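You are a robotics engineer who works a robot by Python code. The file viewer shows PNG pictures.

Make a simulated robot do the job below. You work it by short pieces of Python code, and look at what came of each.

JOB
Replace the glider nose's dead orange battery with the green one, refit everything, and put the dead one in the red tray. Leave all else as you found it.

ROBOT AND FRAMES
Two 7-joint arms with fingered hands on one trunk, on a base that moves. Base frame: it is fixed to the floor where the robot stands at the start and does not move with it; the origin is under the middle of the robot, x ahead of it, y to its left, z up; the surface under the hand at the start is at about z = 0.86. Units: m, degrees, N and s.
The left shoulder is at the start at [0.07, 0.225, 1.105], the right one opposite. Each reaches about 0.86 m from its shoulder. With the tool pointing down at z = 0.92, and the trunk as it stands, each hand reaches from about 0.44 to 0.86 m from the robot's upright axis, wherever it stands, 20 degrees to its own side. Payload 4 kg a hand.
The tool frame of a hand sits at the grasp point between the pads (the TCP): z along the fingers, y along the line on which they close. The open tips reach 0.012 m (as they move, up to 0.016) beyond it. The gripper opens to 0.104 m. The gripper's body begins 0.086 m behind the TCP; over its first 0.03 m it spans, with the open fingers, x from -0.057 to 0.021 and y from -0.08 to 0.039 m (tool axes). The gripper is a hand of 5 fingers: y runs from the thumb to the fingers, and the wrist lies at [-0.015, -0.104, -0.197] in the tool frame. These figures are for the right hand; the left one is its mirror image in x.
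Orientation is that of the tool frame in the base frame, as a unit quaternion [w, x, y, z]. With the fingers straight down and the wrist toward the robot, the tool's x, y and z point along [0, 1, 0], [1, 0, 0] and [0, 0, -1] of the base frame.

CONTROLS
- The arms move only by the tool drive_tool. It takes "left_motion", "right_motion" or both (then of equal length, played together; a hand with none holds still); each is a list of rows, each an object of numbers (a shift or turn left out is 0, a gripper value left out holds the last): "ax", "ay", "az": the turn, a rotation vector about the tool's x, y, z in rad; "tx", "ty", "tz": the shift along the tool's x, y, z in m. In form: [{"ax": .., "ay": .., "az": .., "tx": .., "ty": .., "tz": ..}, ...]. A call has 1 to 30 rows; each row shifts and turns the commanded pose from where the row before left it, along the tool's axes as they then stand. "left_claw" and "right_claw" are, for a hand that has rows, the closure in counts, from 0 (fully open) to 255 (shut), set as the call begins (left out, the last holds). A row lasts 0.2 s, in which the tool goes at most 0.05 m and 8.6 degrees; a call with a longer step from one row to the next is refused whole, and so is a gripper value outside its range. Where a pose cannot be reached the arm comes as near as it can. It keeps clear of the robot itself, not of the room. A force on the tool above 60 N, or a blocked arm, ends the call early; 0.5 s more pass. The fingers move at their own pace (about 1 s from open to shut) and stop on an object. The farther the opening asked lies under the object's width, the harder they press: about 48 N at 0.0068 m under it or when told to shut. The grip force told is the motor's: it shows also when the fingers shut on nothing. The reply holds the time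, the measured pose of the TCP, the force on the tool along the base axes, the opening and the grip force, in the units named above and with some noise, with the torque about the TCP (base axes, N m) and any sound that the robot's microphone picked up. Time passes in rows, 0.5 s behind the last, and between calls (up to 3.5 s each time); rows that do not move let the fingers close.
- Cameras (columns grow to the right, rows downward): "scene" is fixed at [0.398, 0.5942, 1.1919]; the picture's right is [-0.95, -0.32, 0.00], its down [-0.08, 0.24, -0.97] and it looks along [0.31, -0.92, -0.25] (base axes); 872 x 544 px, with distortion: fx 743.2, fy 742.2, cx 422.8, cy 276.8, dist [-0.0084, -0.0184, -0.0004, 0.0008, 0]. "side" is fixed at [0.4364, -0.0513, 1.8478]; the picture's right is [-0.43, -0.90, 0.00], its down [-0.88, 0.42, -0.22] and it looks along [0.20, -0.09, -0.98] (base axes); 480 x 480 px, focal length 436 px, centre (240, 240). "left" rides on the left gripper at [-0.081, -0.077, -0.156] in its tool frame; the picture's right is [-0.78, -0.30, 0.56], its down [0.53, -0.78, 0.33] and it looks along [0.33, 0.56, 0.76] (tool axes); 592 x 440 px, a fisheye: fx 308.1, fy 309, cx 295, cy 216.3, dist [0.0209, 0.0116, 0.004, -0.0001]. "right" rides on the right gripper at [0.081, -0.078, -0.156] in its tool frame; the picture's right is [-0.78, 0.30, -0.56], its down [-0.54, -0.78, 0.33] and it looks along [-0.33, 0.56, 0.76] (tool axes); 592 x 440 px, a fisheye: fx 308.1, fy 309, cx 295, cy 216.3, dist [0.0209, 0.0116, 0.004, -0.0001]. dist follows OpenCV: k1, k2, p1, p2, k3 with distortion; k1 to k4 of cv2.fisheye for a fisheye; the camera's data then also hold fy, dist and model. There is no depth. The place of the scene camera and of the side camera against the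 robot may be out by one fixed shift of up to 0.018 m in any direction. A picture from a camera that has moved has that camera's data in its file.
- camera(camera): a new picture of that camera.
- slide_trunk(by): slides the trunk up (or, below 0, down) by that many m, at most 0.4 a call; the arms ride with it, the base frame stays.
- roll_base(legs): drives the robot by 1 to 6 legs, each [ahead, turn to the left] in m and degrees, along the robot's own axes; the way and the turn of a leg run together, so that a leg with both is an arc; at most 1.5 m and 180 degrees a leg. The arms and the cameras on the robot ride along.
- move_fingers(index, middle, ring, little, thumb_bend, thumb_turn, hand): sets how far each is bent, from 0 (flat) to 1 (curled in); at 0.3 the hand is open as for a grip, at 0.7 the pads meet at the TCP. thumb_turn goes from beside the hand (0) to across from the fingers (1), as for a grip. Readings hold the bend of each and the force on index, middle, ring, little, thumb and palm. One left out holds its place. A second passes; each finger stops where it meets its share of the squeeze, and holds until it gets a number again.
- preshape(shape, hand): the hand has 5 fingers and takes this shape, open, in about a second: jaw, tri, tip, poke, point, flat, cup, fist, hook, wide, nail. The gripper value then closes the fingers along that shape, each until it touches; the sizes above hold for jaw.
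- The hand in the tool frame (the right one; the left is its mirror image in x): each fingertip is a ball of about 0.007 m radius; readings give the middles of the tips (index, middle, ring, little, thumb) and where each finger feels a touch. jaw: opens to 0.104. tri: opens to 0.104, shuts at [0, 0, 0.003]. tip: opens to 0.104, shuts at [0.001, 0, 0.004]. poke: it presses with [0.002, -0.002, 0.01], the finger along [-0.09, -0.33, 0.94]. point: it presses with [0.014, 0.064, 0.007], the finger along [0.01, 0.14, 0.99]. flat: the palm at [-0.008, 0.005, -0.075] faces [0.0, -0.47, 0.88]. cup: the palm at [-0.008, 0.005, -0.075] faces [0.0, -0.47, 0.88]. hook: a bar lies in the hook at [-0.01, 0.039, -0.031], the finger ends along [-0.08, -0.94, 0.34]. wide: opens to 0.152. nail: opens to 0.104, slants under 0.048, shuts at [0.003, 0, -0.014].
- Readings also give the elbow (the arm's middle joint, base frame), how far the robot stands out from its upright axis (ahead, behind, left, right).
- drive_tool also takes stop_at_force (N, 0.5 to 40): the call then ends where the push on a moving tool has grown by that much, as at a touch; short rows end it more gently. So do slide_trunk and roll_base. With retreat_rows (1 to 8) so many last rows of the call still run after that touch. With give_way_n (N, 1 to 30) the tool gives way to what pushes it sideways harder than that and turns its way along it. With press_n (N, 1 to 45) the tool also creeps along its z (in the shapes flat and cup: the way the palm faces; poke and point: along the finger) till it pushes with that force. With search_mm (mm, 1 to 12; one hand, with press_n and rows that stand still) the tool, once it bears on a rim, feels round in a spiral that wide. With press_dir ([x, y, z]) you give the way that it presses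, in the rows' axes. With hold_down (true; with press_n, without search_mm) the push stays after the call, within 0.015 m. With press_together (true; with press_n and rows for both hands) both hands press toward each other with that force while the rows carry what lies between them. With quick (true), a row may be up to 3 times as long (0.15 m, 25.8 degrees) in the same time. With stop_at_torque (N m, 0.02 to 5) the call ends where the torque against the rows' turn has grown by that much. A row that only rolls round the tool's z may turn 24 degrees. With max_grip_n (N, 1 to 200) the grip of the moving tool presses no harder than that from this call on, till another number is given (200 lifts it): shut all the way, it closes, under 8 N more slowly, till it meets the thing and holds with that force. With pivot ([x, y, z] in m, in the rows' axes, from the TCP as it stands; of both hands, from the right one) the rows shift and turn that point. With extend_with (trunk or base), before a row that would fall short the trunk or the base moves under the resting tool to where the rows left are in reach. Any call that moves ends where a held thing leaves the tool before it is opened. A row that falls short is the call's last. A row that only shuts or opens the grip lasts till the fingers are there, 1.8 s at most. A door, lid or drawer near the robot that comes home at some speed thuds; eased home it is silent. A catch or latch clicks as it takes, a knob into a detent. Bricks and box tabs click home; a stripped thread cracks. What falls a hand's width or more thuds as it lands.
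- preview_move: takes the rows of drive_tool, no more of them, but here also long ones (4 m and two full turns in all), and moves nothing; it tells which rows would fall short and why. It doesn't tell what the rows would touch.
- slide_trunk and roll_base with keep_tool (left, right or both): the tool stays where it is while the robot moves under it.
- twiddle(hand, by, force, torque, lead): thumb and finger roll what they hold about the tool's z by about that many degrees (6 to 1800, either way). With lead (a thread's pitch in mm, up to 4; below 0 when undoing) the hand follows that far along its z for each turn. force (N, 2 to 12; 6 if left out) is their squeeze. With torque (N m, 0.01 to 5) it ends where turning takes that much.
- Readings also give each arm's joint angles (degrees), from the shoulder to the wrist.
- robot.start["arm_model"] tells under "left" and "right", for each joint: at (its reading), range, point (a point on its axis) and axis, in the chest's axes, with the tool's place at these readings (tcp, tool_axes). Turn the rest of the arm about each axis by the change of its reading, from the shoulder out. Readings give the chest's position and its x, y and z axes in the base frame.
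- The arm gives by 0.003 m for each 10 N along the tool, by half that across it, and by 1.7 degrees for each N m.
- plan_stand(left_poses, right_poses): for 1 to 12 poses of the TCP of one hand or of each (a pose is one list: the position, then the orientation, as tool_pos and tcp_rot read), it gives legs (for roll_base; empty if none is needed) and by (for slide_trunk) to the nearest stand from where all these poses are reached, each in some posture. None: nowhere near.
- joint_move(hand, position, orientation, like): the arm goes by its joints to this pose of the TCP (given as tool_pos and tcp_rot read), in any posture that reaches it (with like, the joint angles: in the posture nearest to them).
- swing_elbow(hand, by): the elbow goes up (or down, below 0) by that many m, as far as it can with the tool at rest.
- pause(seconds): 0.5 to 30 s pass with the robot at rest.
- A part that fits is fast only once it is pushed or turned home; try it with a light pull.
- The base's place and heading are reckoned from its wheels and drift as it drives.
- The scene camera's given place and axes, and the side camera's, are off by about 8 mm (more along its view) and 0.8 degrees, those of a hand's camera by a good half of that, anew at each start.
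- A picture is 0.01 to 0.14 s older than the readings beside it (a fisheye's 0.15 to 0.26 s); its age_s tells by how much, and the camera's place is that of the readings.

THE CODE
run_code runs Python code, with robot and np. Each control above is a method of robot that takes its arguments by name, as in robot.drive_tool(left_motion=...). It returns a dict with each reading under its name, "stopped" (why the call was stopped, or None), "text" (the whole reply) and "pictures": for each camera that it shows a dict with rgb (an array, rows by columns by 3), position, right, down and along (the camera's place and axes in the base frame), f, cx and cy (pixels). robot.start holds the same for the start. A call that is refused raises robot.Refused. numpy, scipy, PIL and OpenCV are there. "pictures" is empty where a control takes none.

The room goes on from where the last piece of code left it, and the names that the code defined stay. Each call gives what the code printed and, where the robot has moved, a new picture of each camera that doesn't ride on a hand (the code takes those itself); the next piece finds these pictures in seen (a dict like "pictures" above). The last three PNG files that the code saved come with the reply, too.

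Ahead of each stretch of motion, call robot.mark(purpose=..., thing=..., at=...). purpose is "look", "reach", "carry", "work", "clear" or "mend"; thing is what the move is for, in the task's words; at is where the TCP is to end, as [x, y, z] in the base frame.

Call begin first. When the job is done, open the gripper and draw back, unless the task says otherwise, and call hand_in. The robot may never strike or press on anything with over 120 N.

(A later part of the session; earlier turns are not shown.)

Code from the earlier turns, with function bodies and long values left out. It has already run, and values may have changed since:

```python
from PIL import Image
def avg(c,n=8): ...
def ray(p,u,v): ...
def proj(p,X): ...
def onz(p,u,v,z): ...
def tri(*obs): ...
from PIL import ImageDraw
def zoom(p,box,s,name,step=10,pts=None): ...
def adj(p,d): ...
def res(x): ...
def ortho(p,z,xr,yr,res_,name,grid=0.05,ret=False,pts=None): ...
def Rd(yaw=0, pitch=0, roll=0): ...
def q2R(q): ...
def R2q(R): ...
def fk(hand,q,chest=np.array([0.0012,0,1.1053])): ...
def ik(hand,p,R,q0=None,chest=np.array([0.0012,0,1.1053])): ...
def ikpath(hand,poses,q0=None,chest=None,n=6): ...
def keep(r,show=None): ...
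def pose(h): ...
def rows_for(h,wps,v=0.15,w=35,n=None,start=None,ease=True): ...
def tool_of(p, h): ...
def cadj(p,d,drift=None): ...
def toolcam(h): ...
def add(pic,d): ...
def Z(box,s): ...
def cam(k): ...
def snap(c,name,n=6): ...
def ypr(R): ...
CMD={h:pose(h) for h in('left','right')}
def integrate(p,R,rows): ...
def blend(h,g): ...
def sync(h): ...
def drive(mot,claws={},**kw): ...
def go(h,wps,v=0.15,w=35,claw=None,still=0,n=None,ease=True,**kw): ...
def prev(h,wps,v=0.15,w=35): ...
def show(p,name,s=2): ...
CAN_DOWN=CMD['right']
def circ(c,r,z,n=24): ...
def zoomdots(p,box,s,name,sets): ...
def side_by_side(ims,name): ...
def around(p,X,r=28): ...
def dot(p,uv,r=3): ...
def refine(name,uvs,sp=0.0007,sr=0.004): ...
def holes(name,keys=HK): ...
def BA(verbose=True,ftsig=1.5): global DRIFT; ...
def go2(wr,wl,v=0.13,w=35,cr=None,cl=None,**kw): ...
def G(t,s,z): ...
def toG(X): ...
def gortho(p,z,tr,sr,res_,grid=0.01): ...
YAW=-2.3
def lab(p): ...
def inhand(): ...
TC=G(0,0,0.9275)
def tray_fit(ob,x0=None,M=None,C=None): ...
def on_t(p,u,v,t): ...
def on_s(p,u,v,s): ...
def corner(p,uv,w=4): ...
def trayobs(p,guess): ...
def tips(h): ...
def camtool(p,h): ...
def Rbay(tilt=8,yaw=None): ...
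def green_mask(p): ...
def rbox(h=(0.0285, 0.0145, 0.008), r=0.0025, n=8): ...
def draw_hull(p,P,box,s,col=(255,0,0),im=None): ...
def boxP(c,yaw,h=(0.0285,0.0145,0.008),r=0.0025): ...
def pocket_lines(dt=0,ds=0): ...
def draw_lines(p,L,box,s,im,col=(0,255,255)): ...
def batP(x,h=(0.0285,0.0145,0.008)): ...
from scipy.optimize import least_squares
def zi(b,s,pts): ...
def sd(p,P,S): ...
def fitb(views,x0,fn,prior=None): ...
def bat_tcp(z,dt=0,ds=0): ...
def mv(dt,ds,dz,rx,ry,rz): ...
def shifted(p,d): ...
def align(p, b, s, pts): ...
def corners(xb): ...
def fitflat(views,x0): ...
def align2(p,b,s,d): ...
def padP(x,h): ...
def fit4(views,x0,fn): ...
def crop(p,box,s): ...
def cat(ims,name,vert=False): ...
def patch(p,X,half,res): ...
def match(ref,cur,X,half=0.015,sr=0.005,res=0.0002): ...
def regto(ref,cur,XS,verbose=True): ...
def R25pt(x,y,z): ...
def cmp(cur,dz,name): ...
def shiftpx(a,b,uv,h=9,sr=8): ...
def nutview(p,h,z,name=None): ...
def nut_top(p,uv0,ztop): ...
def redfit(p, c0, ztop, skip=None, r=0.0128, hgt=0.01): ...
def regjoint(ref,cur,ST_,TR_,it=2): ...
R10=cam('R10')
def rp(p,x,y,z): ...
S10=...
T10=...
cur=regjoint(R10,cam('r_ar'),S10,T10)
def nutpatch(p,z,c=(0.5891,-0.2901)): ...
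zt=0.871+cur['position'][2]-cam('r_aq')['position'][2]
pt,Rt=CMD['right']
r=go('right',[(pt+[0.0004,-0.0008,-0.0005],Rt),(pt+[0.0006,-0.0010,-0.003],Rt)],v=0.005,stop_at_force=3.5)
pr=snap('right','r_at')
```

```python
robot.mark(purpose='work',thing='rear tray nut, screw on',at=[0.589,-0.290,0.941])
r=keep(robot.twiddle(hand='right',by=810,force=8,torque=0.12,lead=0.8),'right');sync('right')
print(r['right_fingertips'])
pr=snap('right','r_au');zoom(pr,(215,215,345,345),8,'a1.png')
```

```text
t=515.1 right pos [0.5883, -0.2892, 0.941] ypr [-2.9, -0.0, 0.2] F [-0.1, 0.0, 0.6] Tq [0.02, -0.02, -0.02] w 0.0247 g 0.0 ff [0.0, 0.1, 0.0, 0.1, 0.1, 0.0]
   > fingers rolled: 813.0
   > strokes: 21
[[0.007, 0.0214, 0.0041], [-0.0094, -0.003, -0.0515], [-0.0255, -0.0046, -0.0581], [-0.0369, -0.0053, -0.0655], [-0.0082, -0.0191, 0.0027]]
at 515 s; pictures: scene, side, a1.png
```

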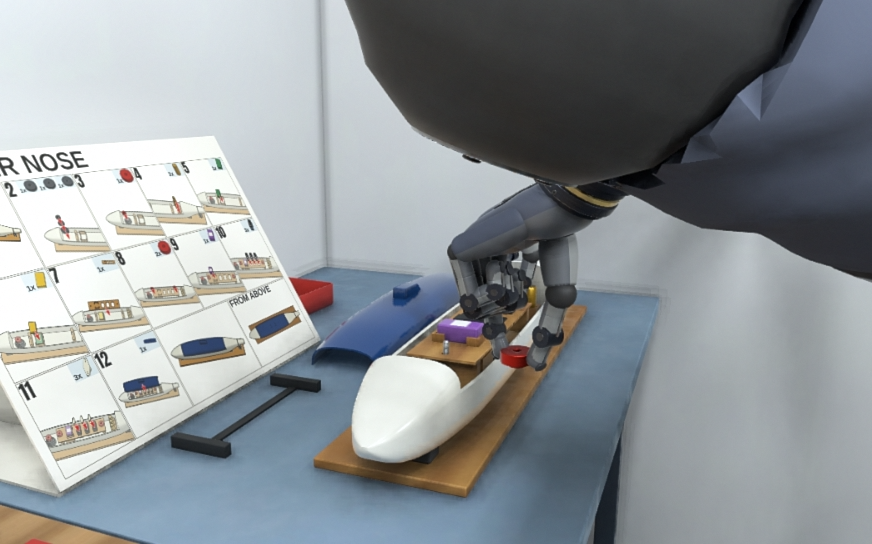

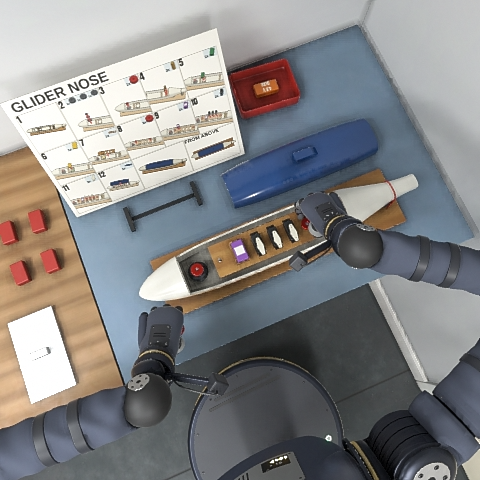

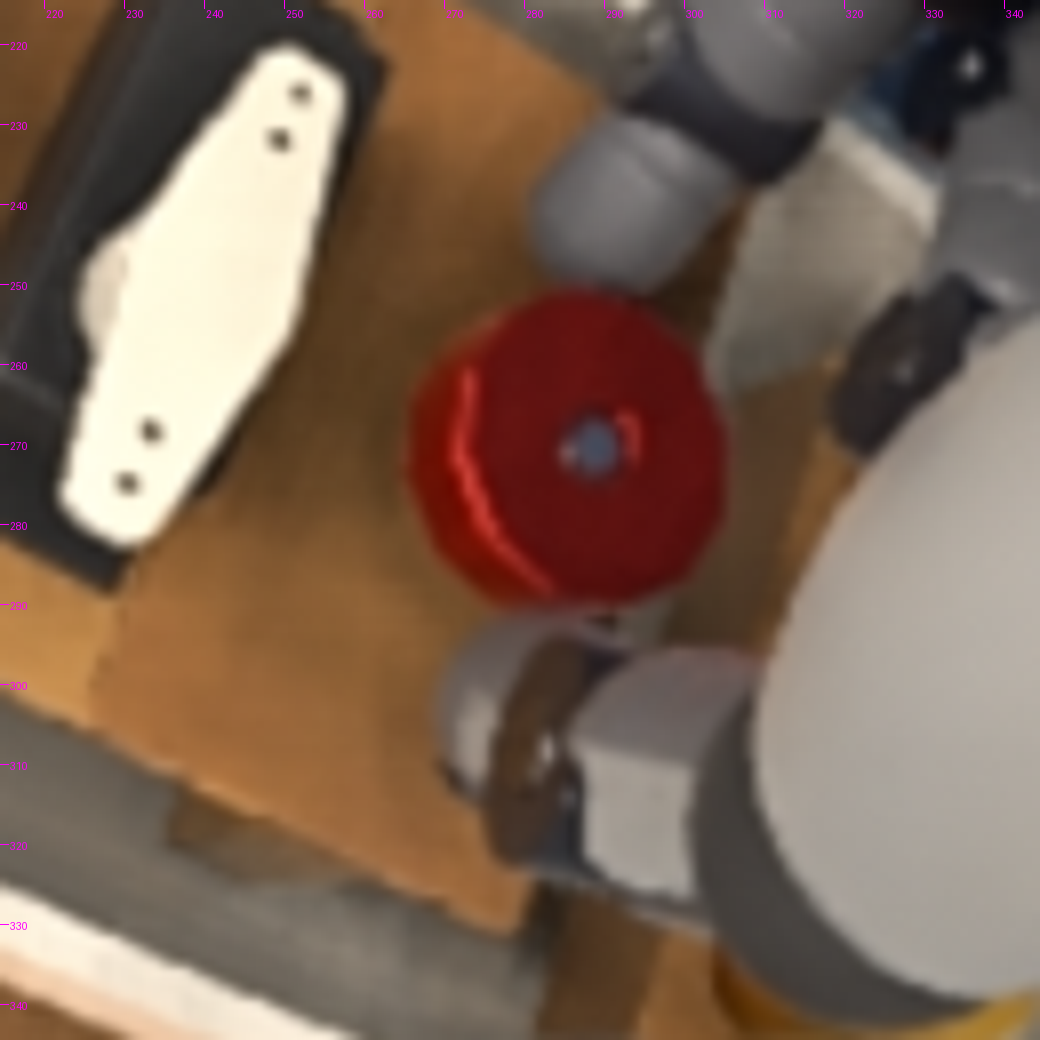

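```python
r=keep(robot.twiddle(hand='right',by=1100,force=8,torque=0.12,lead=0.4),'right');sync('right')
print(r['right_fingertips'])
pr=snap('right','r_av');zoom(pr,(215,215,345,345),8,'a1.png')
cat([crop(cam('R9'),(255,240,320,305),10),crop(pr,(255,240,320,305),10)],'a2.png')
```

```text
STOPPED: the twist at the wrist rose to the torque asked for
t=563.1 right pos [0.5906, -0.2897, 0.939] ypr [-36.8, 0.6, 0.4] F [-0.9, 0.2, 0.8] Tq [0.0, -0.01, 0.0] w 0.0306 g 0.0 ff [0.3, 0.0, 0.0, 0.1, 0.4, 0.0]
   > fingers rolled: 659.0
   > strokes: 17
   > stopped: the twist at the wrist rose to the torque asked for
[[0.0009, 0.0209, 0.0044], [-0.0083, -0.0029, -0.0581], [-0.0249, -0.0037, -0.0664], [-0.0373, -0.0052, -0.0702], [-0.0024, -0.022, 0.003]]
at 563 s; pictures: scene, side, a1.png, a2.png
```

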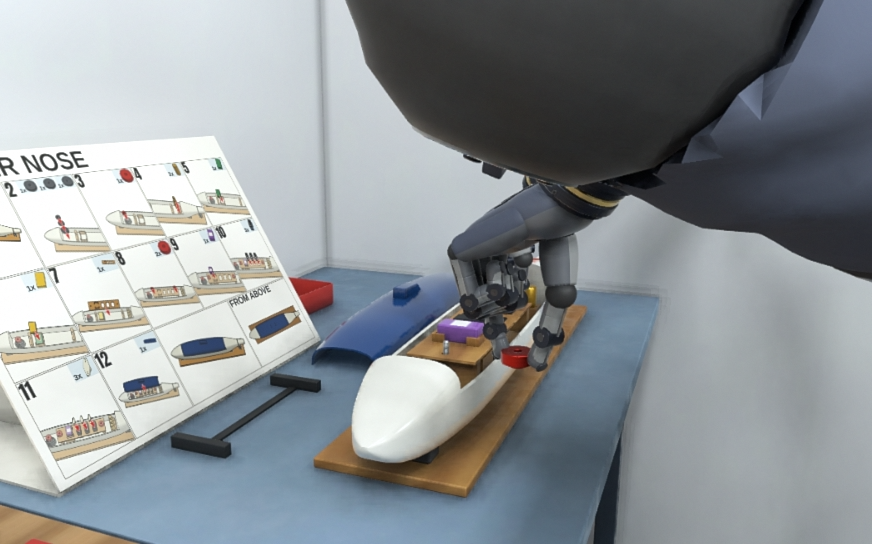

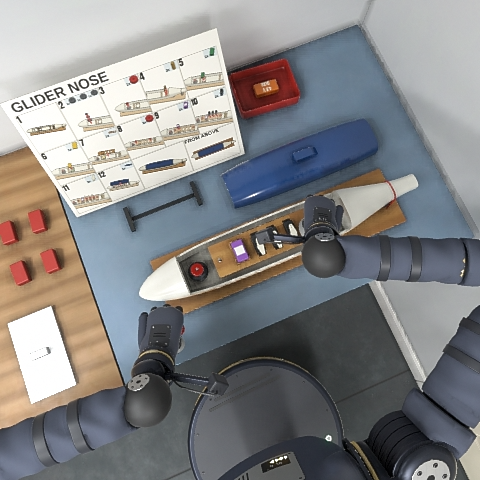

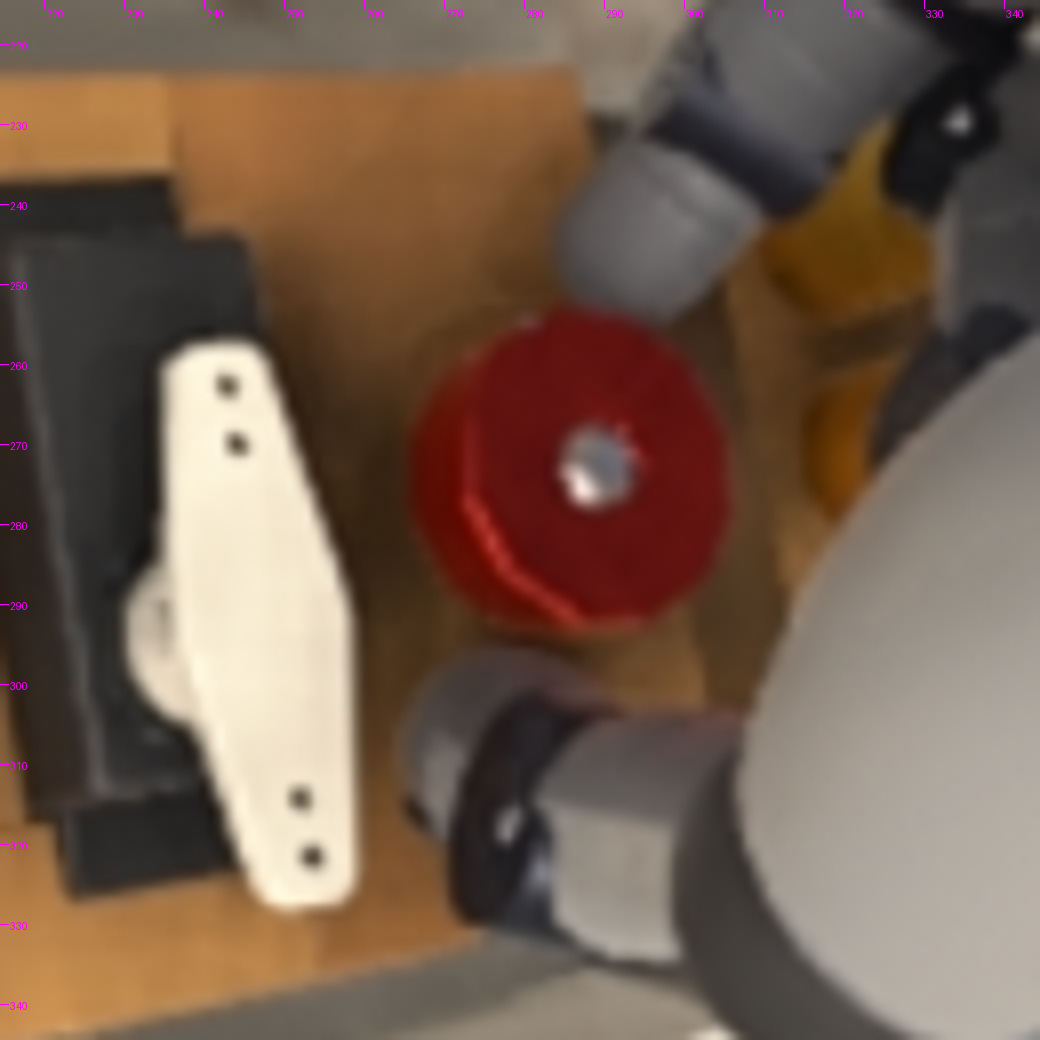

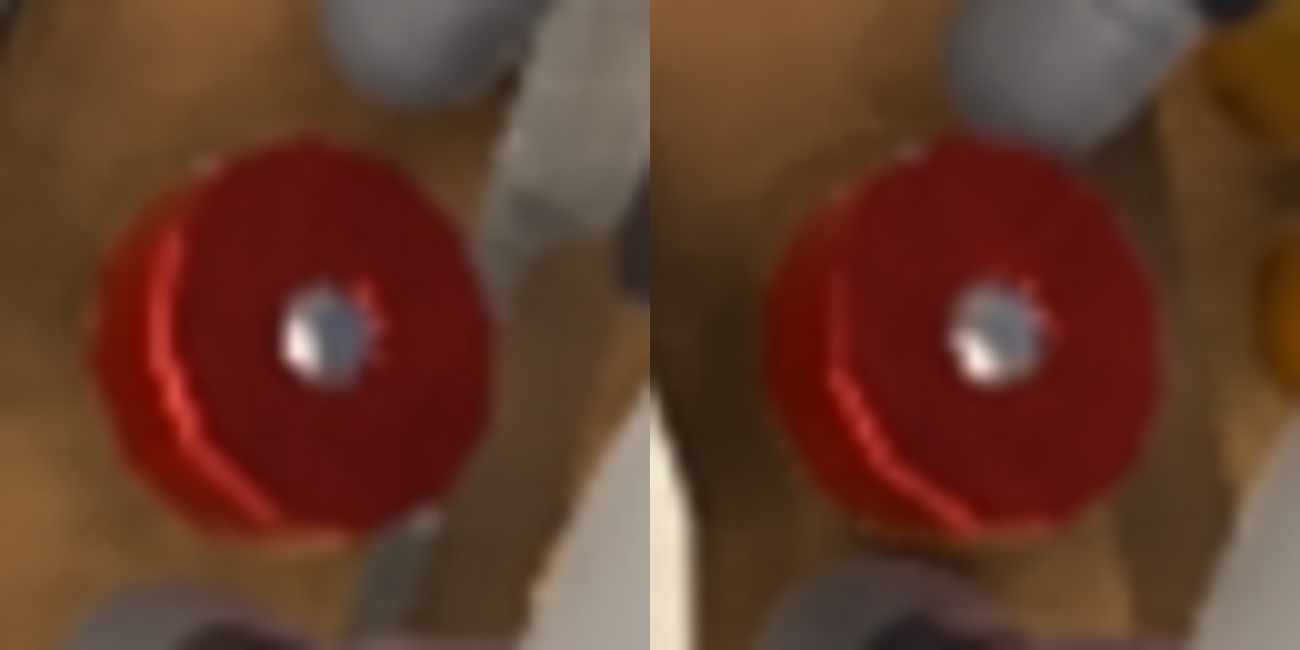

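```python
print(CAN_DOWN[0],ypr(CAN_DOWN[1]))
pt,Rt=CMD['right']
nf=np.array([0.5968,-0.0889,0.957])+0.0018*np.array([np.cos(np.radians(-25)),np.sin(np.radians(-25)),0])
robot.mark(purpose='carry',thing='front tray nut',at=[float(x) for x in nf])
wr=[(pt+[0,0,0.02],Rt),(pt+[0.005,-0.003,0.05],Rd(-30)),((0.70,-0.345,1.0),Rd(-8)),((0.7457,-0.360,0.975),Rd(YAW))]
wl=[((0.52,0.015,0.99),Rd(-25)),(nf+[-0.012,0.015,0.028],Rd(-25)),(nf+[0,0,0.012],Rd(-25)),(nf,Rd(-25))]
r=go2(wr,wl,v=0.08,w=25)
print(r['left_fingertips'])
pr=snap('right','r_aw');pl=snap('left','l_aw');pc=snap('scene','c_aw');ps=snap('side','s_aw')
zoom(pl,(245,215,375,345),8,'a1.png');zoom(pc,(400,290,520,380),9,'a2.png');show(pr,'a3.png')
```

```text
[ 0.7457 -0.3599  0.9177] [-2.3, 0.1, -0.1]
t=566.7 right pos [0.7467, -0.3599, 0.9749] ypr [-2.3, 0.1, 0.1] F [0.3, 0.1, 0.0] Tq [0.01, 0.0, -0.02] w 0.0323 g 0.1 ff [0.1, 0.0, 0.0, 0.1, 0.0, 0.1]
   > left joints allow a turn about the tool's z of: [150.0, -100.0]
   > right joints allow a turn about the tool's z of: [120.0, -10.0]
t=566.7 left pos [0.5989, -0.0886, 0.9566] ypr [-24.7, -0.0, -0.3] F [-0.2, -0.6, 0.4] Tq [0.03, 0.02, 0.02] w 0.0169 g 8.9 ff [8.6, 0.0, 0.0, 0.0, 8.5, 0.0]
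   > left joints allow a turn about the tool's z of: [150.0, -100.0]
   > right joints allow a turn about the tool's z of: [120.0, -10.0]
[[-0.0008, 0.0154, 0.0043], [0.0081, -0.002, -0.0584], [0.0249, -0.005, -0.0656], [0.0364, -0.0058, -0.0716], [-0.0012, -0.0185, 0.0032]]
at 567 s; pictures: scene, side, a1.png, a2.png, a3.png
```

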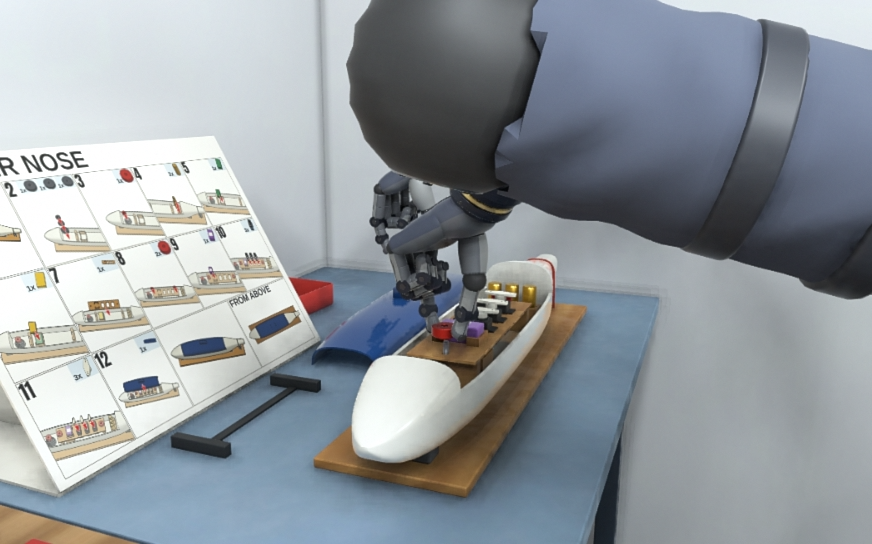

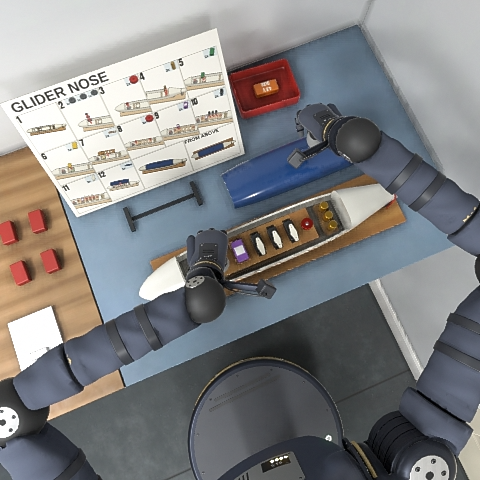

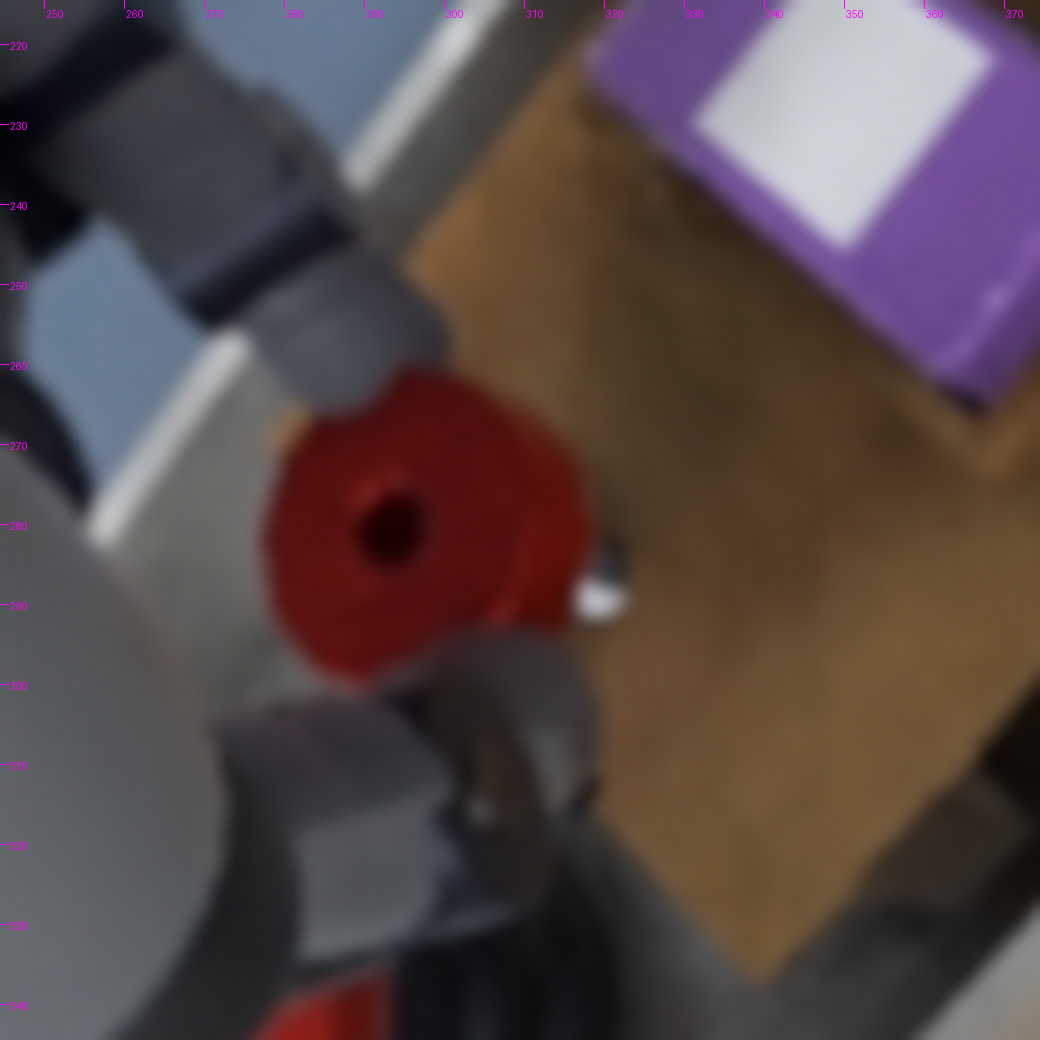

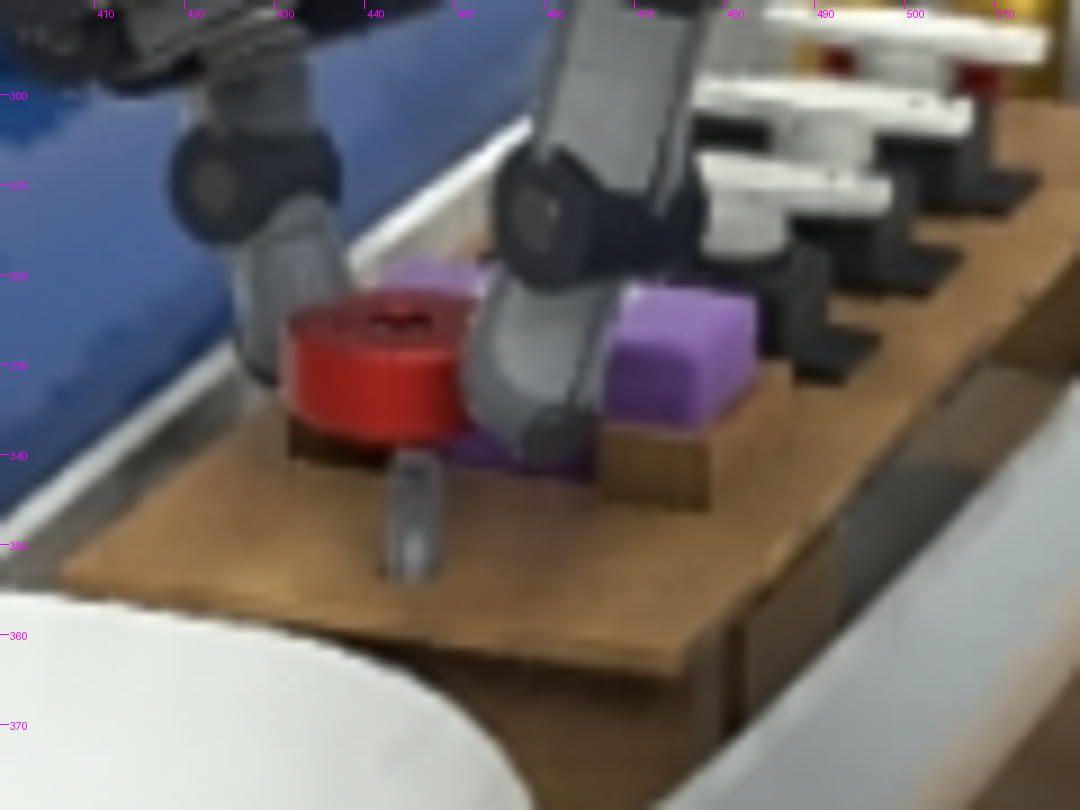

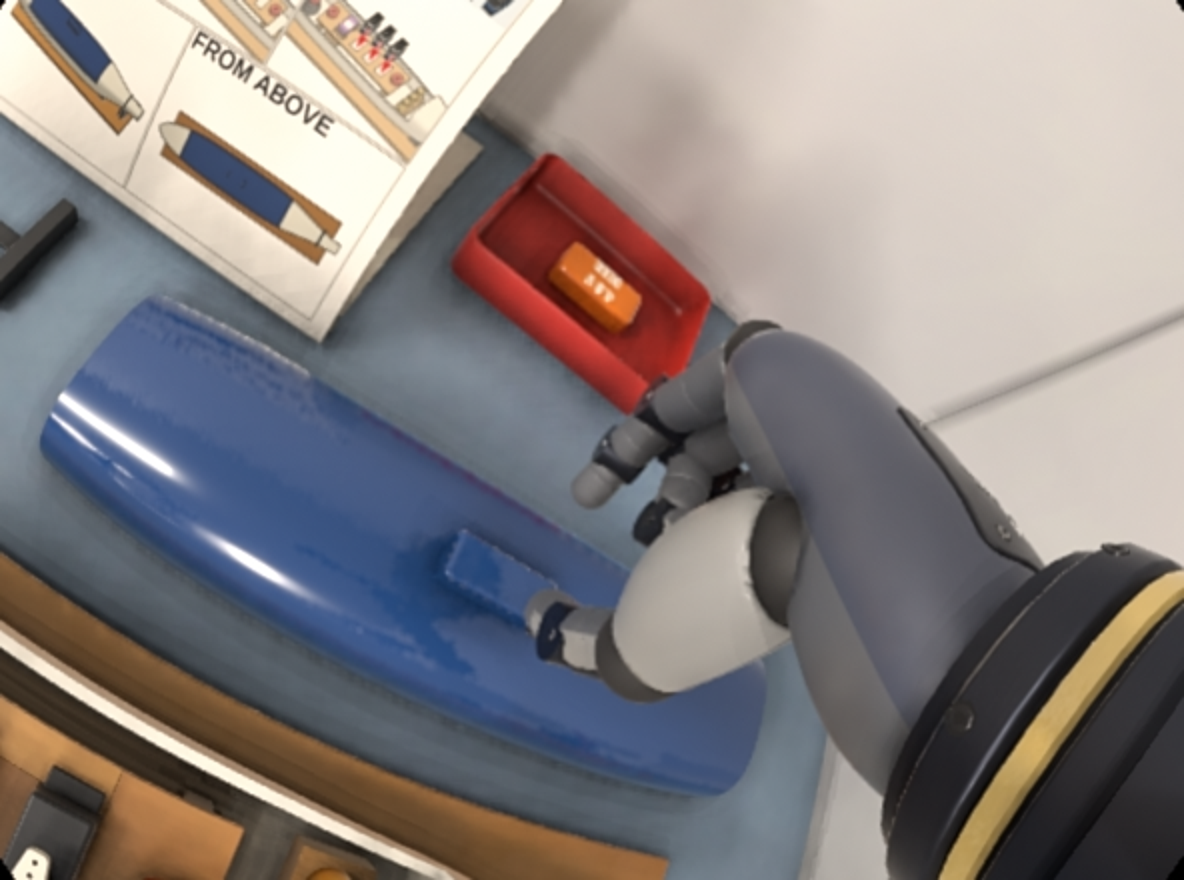

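```python
plw,pcw=cam('l_aw'),cam('c_aw');bL=(245,215,375,345);bC=(400,290,520,380)
N=tri((plw,*zi(bL,8,[(388,524)])[0]),(pcw,*zi(bC,9,[(401,319)])[0]))
S_=tri((plw,*zi(bL,8,[(598,580)])[0]),(pcw,*zi(bC,9,[(412,574)])[0]))
print(N,S_)
cat([nutpatch(plw,0.9275,(0.5968,-0.0889)),nutpatch(plw,0.871+plw['position'][2]-cam('l_aq')['position'][2],(0.5968,-0.0889))],'a1.png')
```

```text
(array([ 0.5977, -0.0876,  0.9563]), [0.0002, 0.0002]) (array([ 0.5964, -0.0888,  0.9269]), [0.0002, 0.0002])
at 567 s; pictures: a1.png
```

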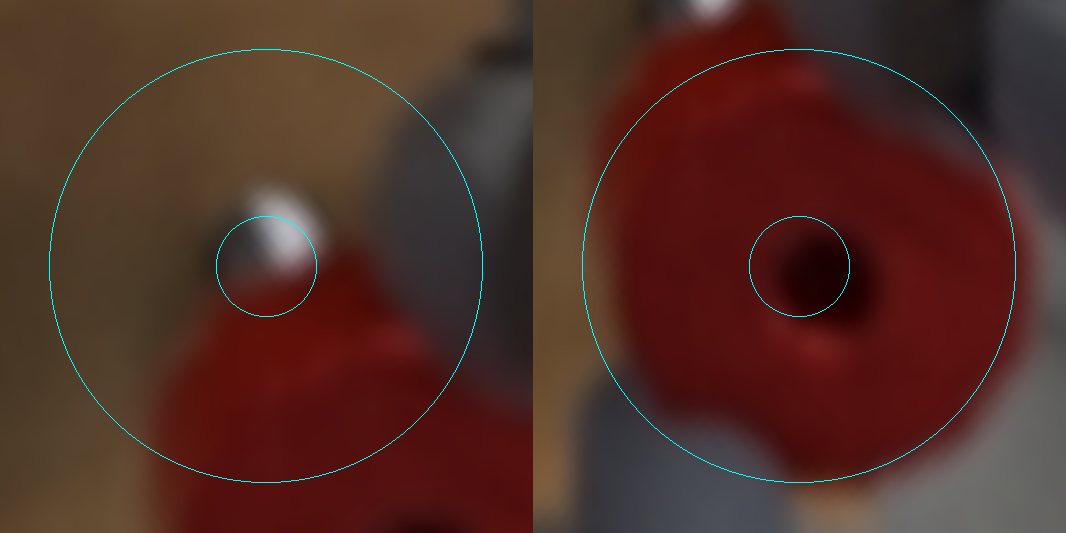

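```python
import inspect
print(CMD)
print(pose('left'))
```

```text
{'left': (array([ 0.59859538, -0.08928946,  0.95686   ]), array([[ 4.21232671e-01,  9.06952254e-01, -8.03818495e-04],
       [ 9.06951273e-01, -4.21233407e-01, -1.34355181e-03],
       [-1.55713254e-03, -1.63076290e-04, -9.99998774e-01]])), 'right': (array([ 0.74605 , -0.359965,  0.974965]), array([[ 3.99414921e-02,  9.99201893e-01,  5.04740094e-04],
       [ 9.99201893e-01, -3.99417371e-02,  4.84966953e-04],
       [ 5.04740094e-04,  4.84966953e-04, -9.99999755e-01]]))}
(array([ 0.5989, -0.0886,  0.9566]), array([[ 4.18653513e-01,  9.08143153e-01, -2.29116850e-03],
       [ 9.08135149e-01, -4.18659516e-01, -3.84195940e-03],
       [-4.44826862e-03, -4.72240843e-04, -9.99989995e-01]]))
at 567 s; pictures: none, as the robot has not moved
```

```python
p0,R0=CMD['left']
tgt=p0+np.array([-0.0014,-0.0013,0])
robot.mark(purpose='carry',thing='front nut onto its stud',at=[float(tgt[0]),float(tgt[1]),0.944])
r=go('left',[(tgt+np.array([0,0,-0.002]),R0)],v=0.01,still=1)
p=snap('left','FN1')
r=go('left',[(np.array([tgt[0],tgt[1],0.9425]),R0)],v=0.008,ease=False,stop_at_force=2.5)
p2=snap('left','FN2')
print(proj(p2,np.array([0.5964,-0.0888,0.9275])))
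u,v=proj(p2,np.array([0.5964,-0.0888,0.94]))[:2] if np.ndim(proj(p2,np.array([0.5964,-0.0888,0.94])))==1 else proj(p2,np.array([0.5964,-0.0888,0.94]))[0][:2]
box=(int(u)-50,int(v)-45,int(u)+50,int(v)+45)
zoom(p,box,8,'a.png');zoom(p2,box,8,'b.png')
```

```text
t=567.6 left pos [0.5974, -0.0908, 0.9534] ypr [-24.7, -0.0, -0.3] F [0.6, -0.1, -1.1] Tq [-0.01, 0.02, 0.0] w 0.0169 g 9.4 ff [8.4, 0.0, 0.0, 0.1, 8.6, 0.0]
   > left joints allow a turn about the tool's z of: [150.0, -100.0]
STOPPED: stopped in row 8 (left hand): the force on the tool changed by as much as was asked; the commanded pose now lies on the row's line, as far along as the tool got
t=569.9 left pos [0.5977, -0.0899, 0.9434] ypr [-24.7, 0.2, -0.4] F [1.7, 1.5, 1.4] Tq [0.03, 0.01, -0.03] w 0.0164 g 8.5 ff [9.6, 0.0, 0.0, 0.0, 8.1, 0.0]
   > left joints allow a turn about the tool's z of: [150.0, -100.0]
   > stopped in row 8 (left hand): the force on the tool changed by as much as was asked; the commanded pose now lies on the row's line, as far along as the tool got
[[305.98713465 282.68806268]]
at 570 s; pictures: scene, side, a.png, b.png
```

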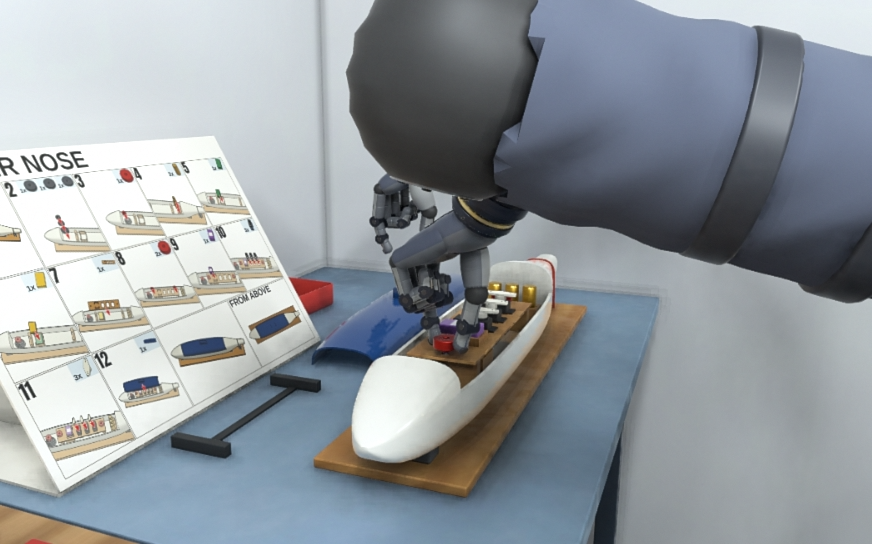

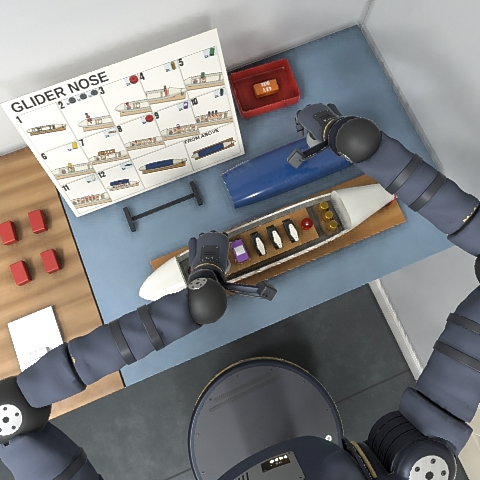

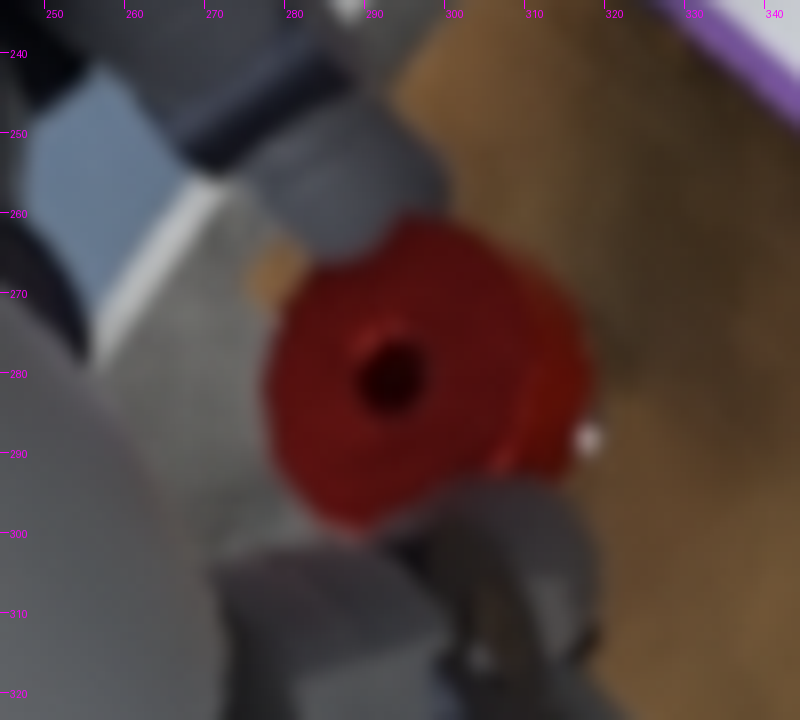

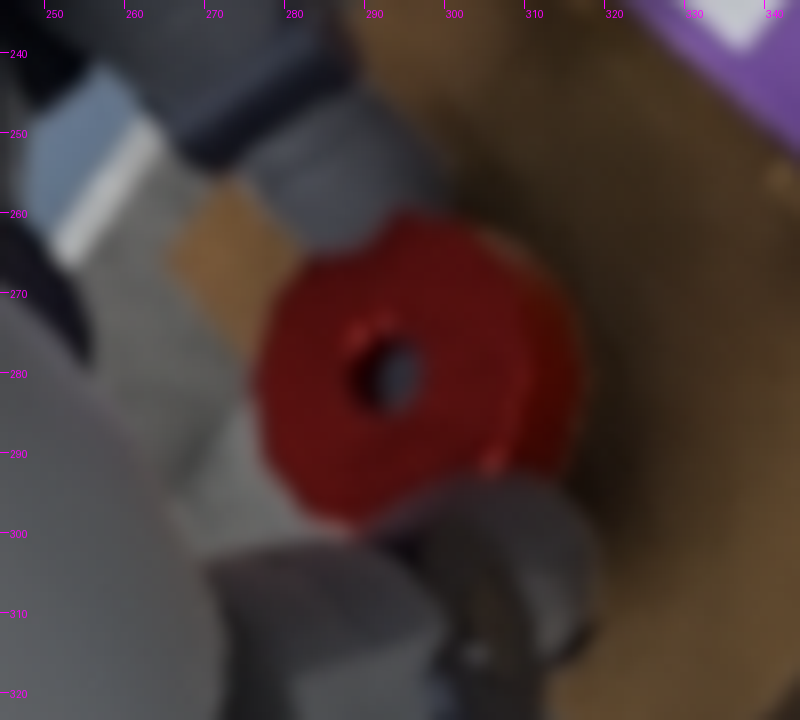

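```python
r=robot.pause(seconds=1.0);keep(r,'left')
```

```text
t=570.9 left pos [0.5977, -0.09, 0.9434] ypr [-24.7, 0.2, -0.4] F [2.4, 1.1, 1.6] Tq [0.0, -0.04, -0.03] w 0.0164 g 9.0 ff [9.7, 0.1, 0.1, 0.0, 7.9, 0.0]
at 571 s; pictures: scene, side
```

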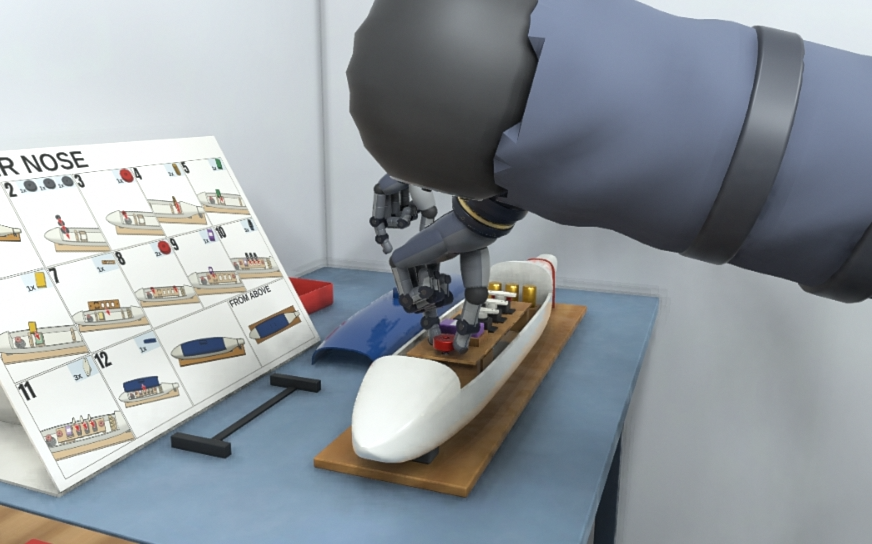

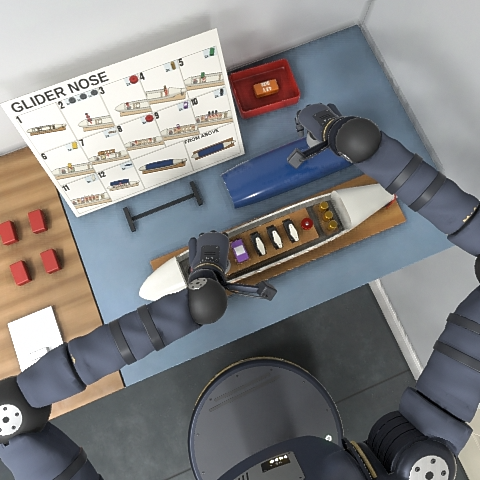

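```python
robot.mark(purpose='work',thing='screw the front nut down',at=[0.598,-0.0895,0.940])
p0,R0=CMD['left']
r=go('left',[(p0+np.array([0.0006,0.0004,0]),R0)],n=1,ease=False,still=2)
r=robot.twiddle(hand='left',by=810,force=8,torque=0.12,lead=0.8);keep(r,'left');sync('left')
p=snap('left','FN3')
zoom(p,(230,220,370,340),6,'a.png')
```

```text
t=571.5 left pos [0.5979, -0.0899, 0.9434] ypr [-24.7, 0.1, -0.2] F [0.7, 0.2, 0.9] Tq [0.02, 0.0, 0.0] w 0.0164 g 9.3 ff [8.8, 0.1, 0.0, 0.0, 8.6, 0.0]
   > left joints allow a turn about the tool's z of: [150.0, -100.0]
t=619.2 left pos [0.598, -0.0906, 0.9421] ypr [-24.7, 0.1, -0.2] F [-0.5, 0.0, 0.3] Tq [-0.03, 0.03, 0.0] w 0.0274 g 0.0 ff [0.0, 0.1, 0.1, 0.0, 0.0, 0.0]
   > fingers rolled: 809.0
   > strokes: 24
at 619 s; pictures: scene, side, a.png
```

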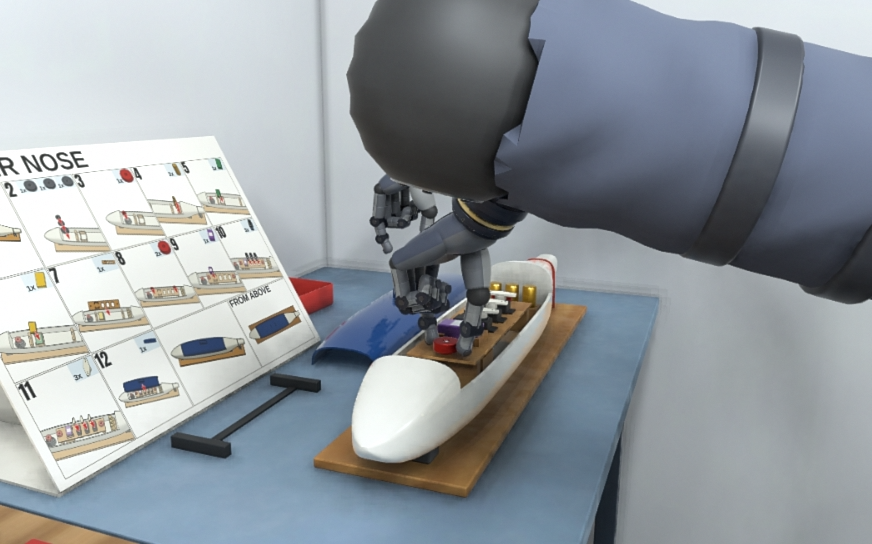

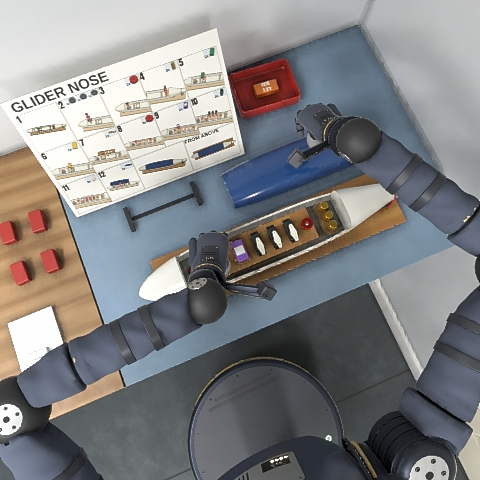

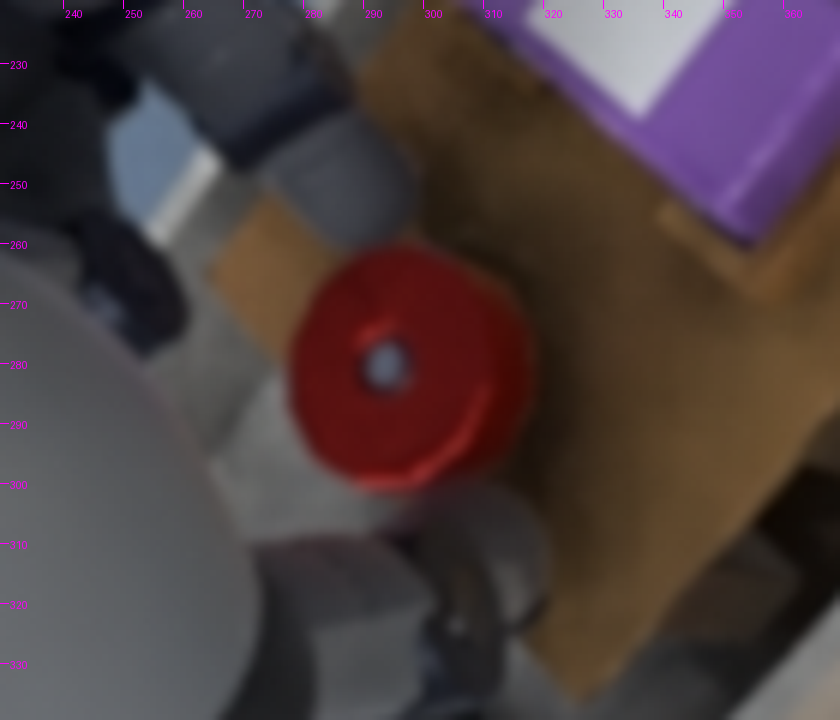

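```python
r=robot.twiddle(hand='left',by=1100,force=8,torque=0.12,lead=0.4);keep(r,'left');sync('left')
p=snap('left','FN4')
zoom(p,(230,220,370,340),6,'a.png')
ps=snap('scene','S_fn')
zoom(ps,(400,290,530,380),7,'b.png')
```

```text
t=680.7 left pos [0.5985, -0.0926, 0.9405] ypr [-24.7, 0.1, -0.3] F [-0.8, -0.2, -1.1] Tq [-0.01, -0.04, -0.01] w 0.0241 g 0.1 ff [0.0, 0.0, 0.0, 0.0, 0.0, 0.0]
   > fingers rolled: 1063.0
   > strokes: 30
at 681 s; pictures: scene, side, a.png, b.png
```

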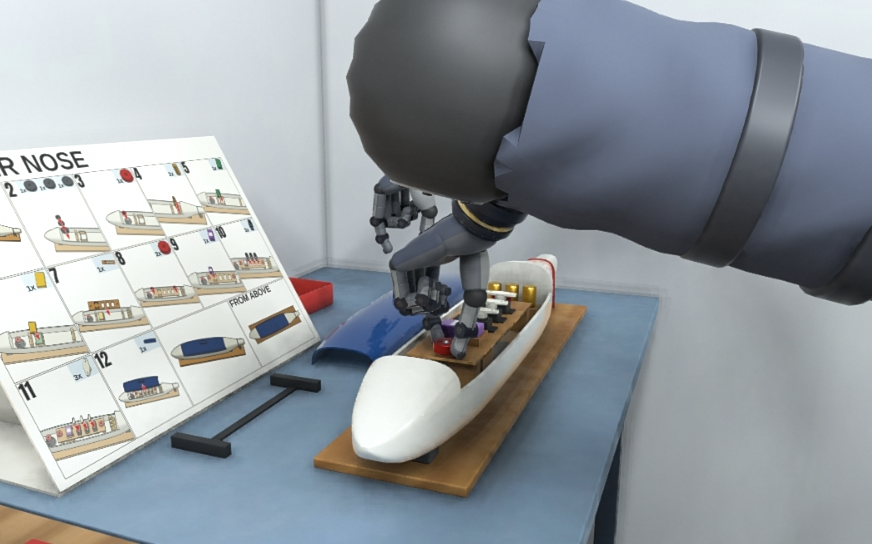

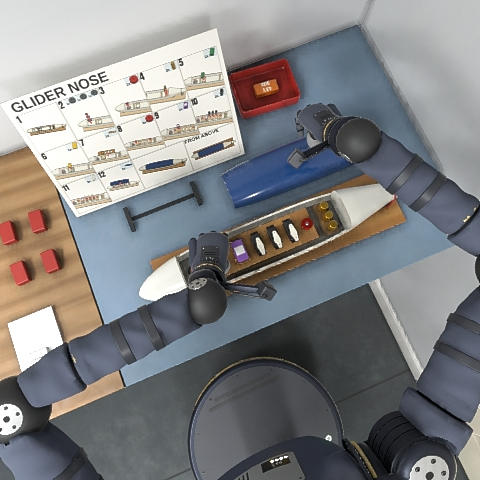

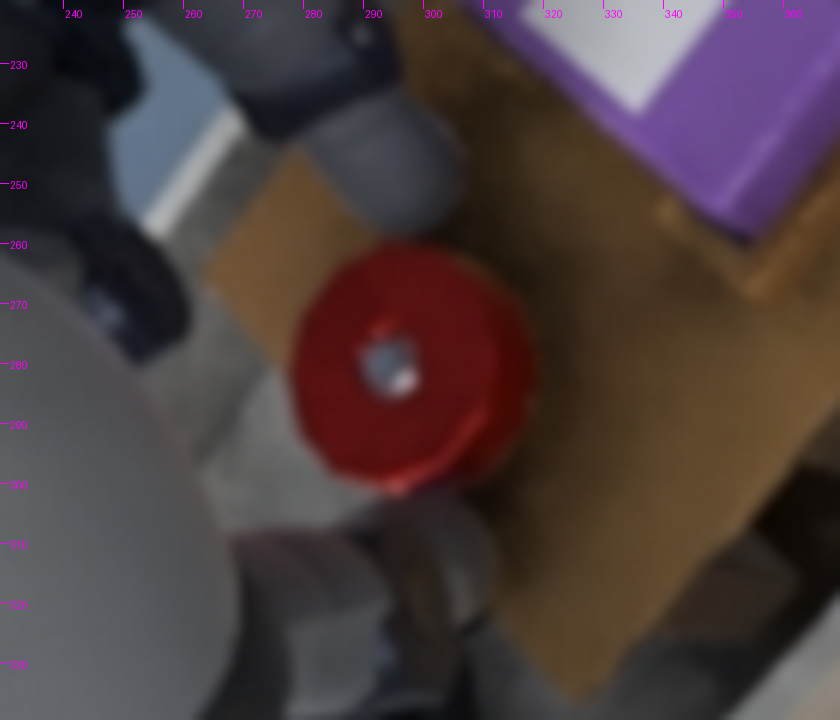

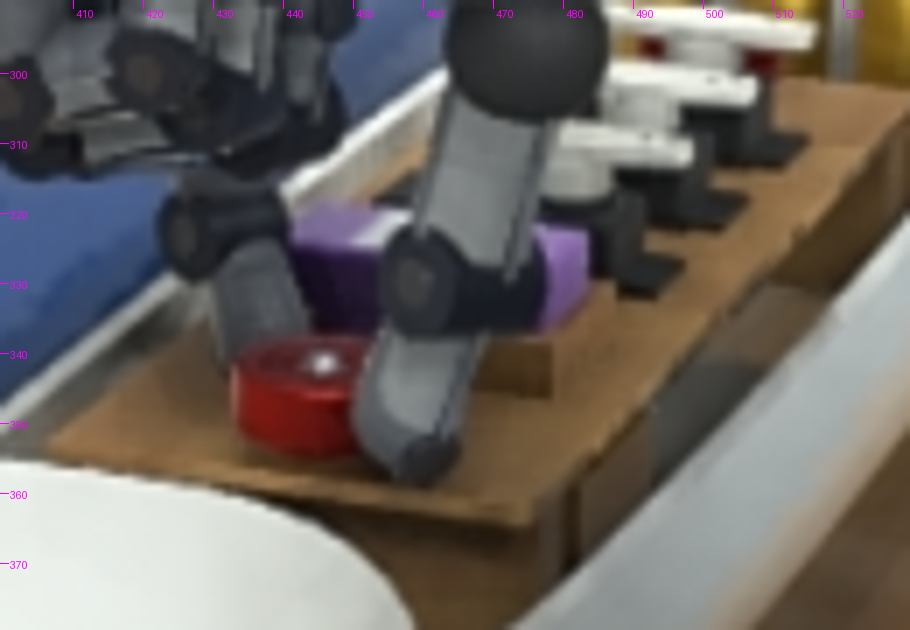

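```python
r=robot.twiddle(hand='left',by=540,force=8,torque=0.12,lead=0.4);keep(r,'left');sync('left')
p=snap('left','FN5')
zoom(p,(230,220,370,340),6,'a.png')
ps=snap('scene','S_fn2')
zoom(ps,(400,290,530,380),7,'b.png')
```

```text
t=711.3 left pos [0.5978, -0.0891, 0.9459] ypr [-24.7, -0.0, -0.3] F [-0.8, 0.5, 2.1] Tq [0.03, 0.04, 0.0] w 0.0274 g 0.1 ff [0.0, 0.1, 0.0, 0.1, 3.0, 0.0]
   > fingers rolled: 538.0
   > strokes: 14
at 711 s; pictures: scene, side, a.png, b.png
```

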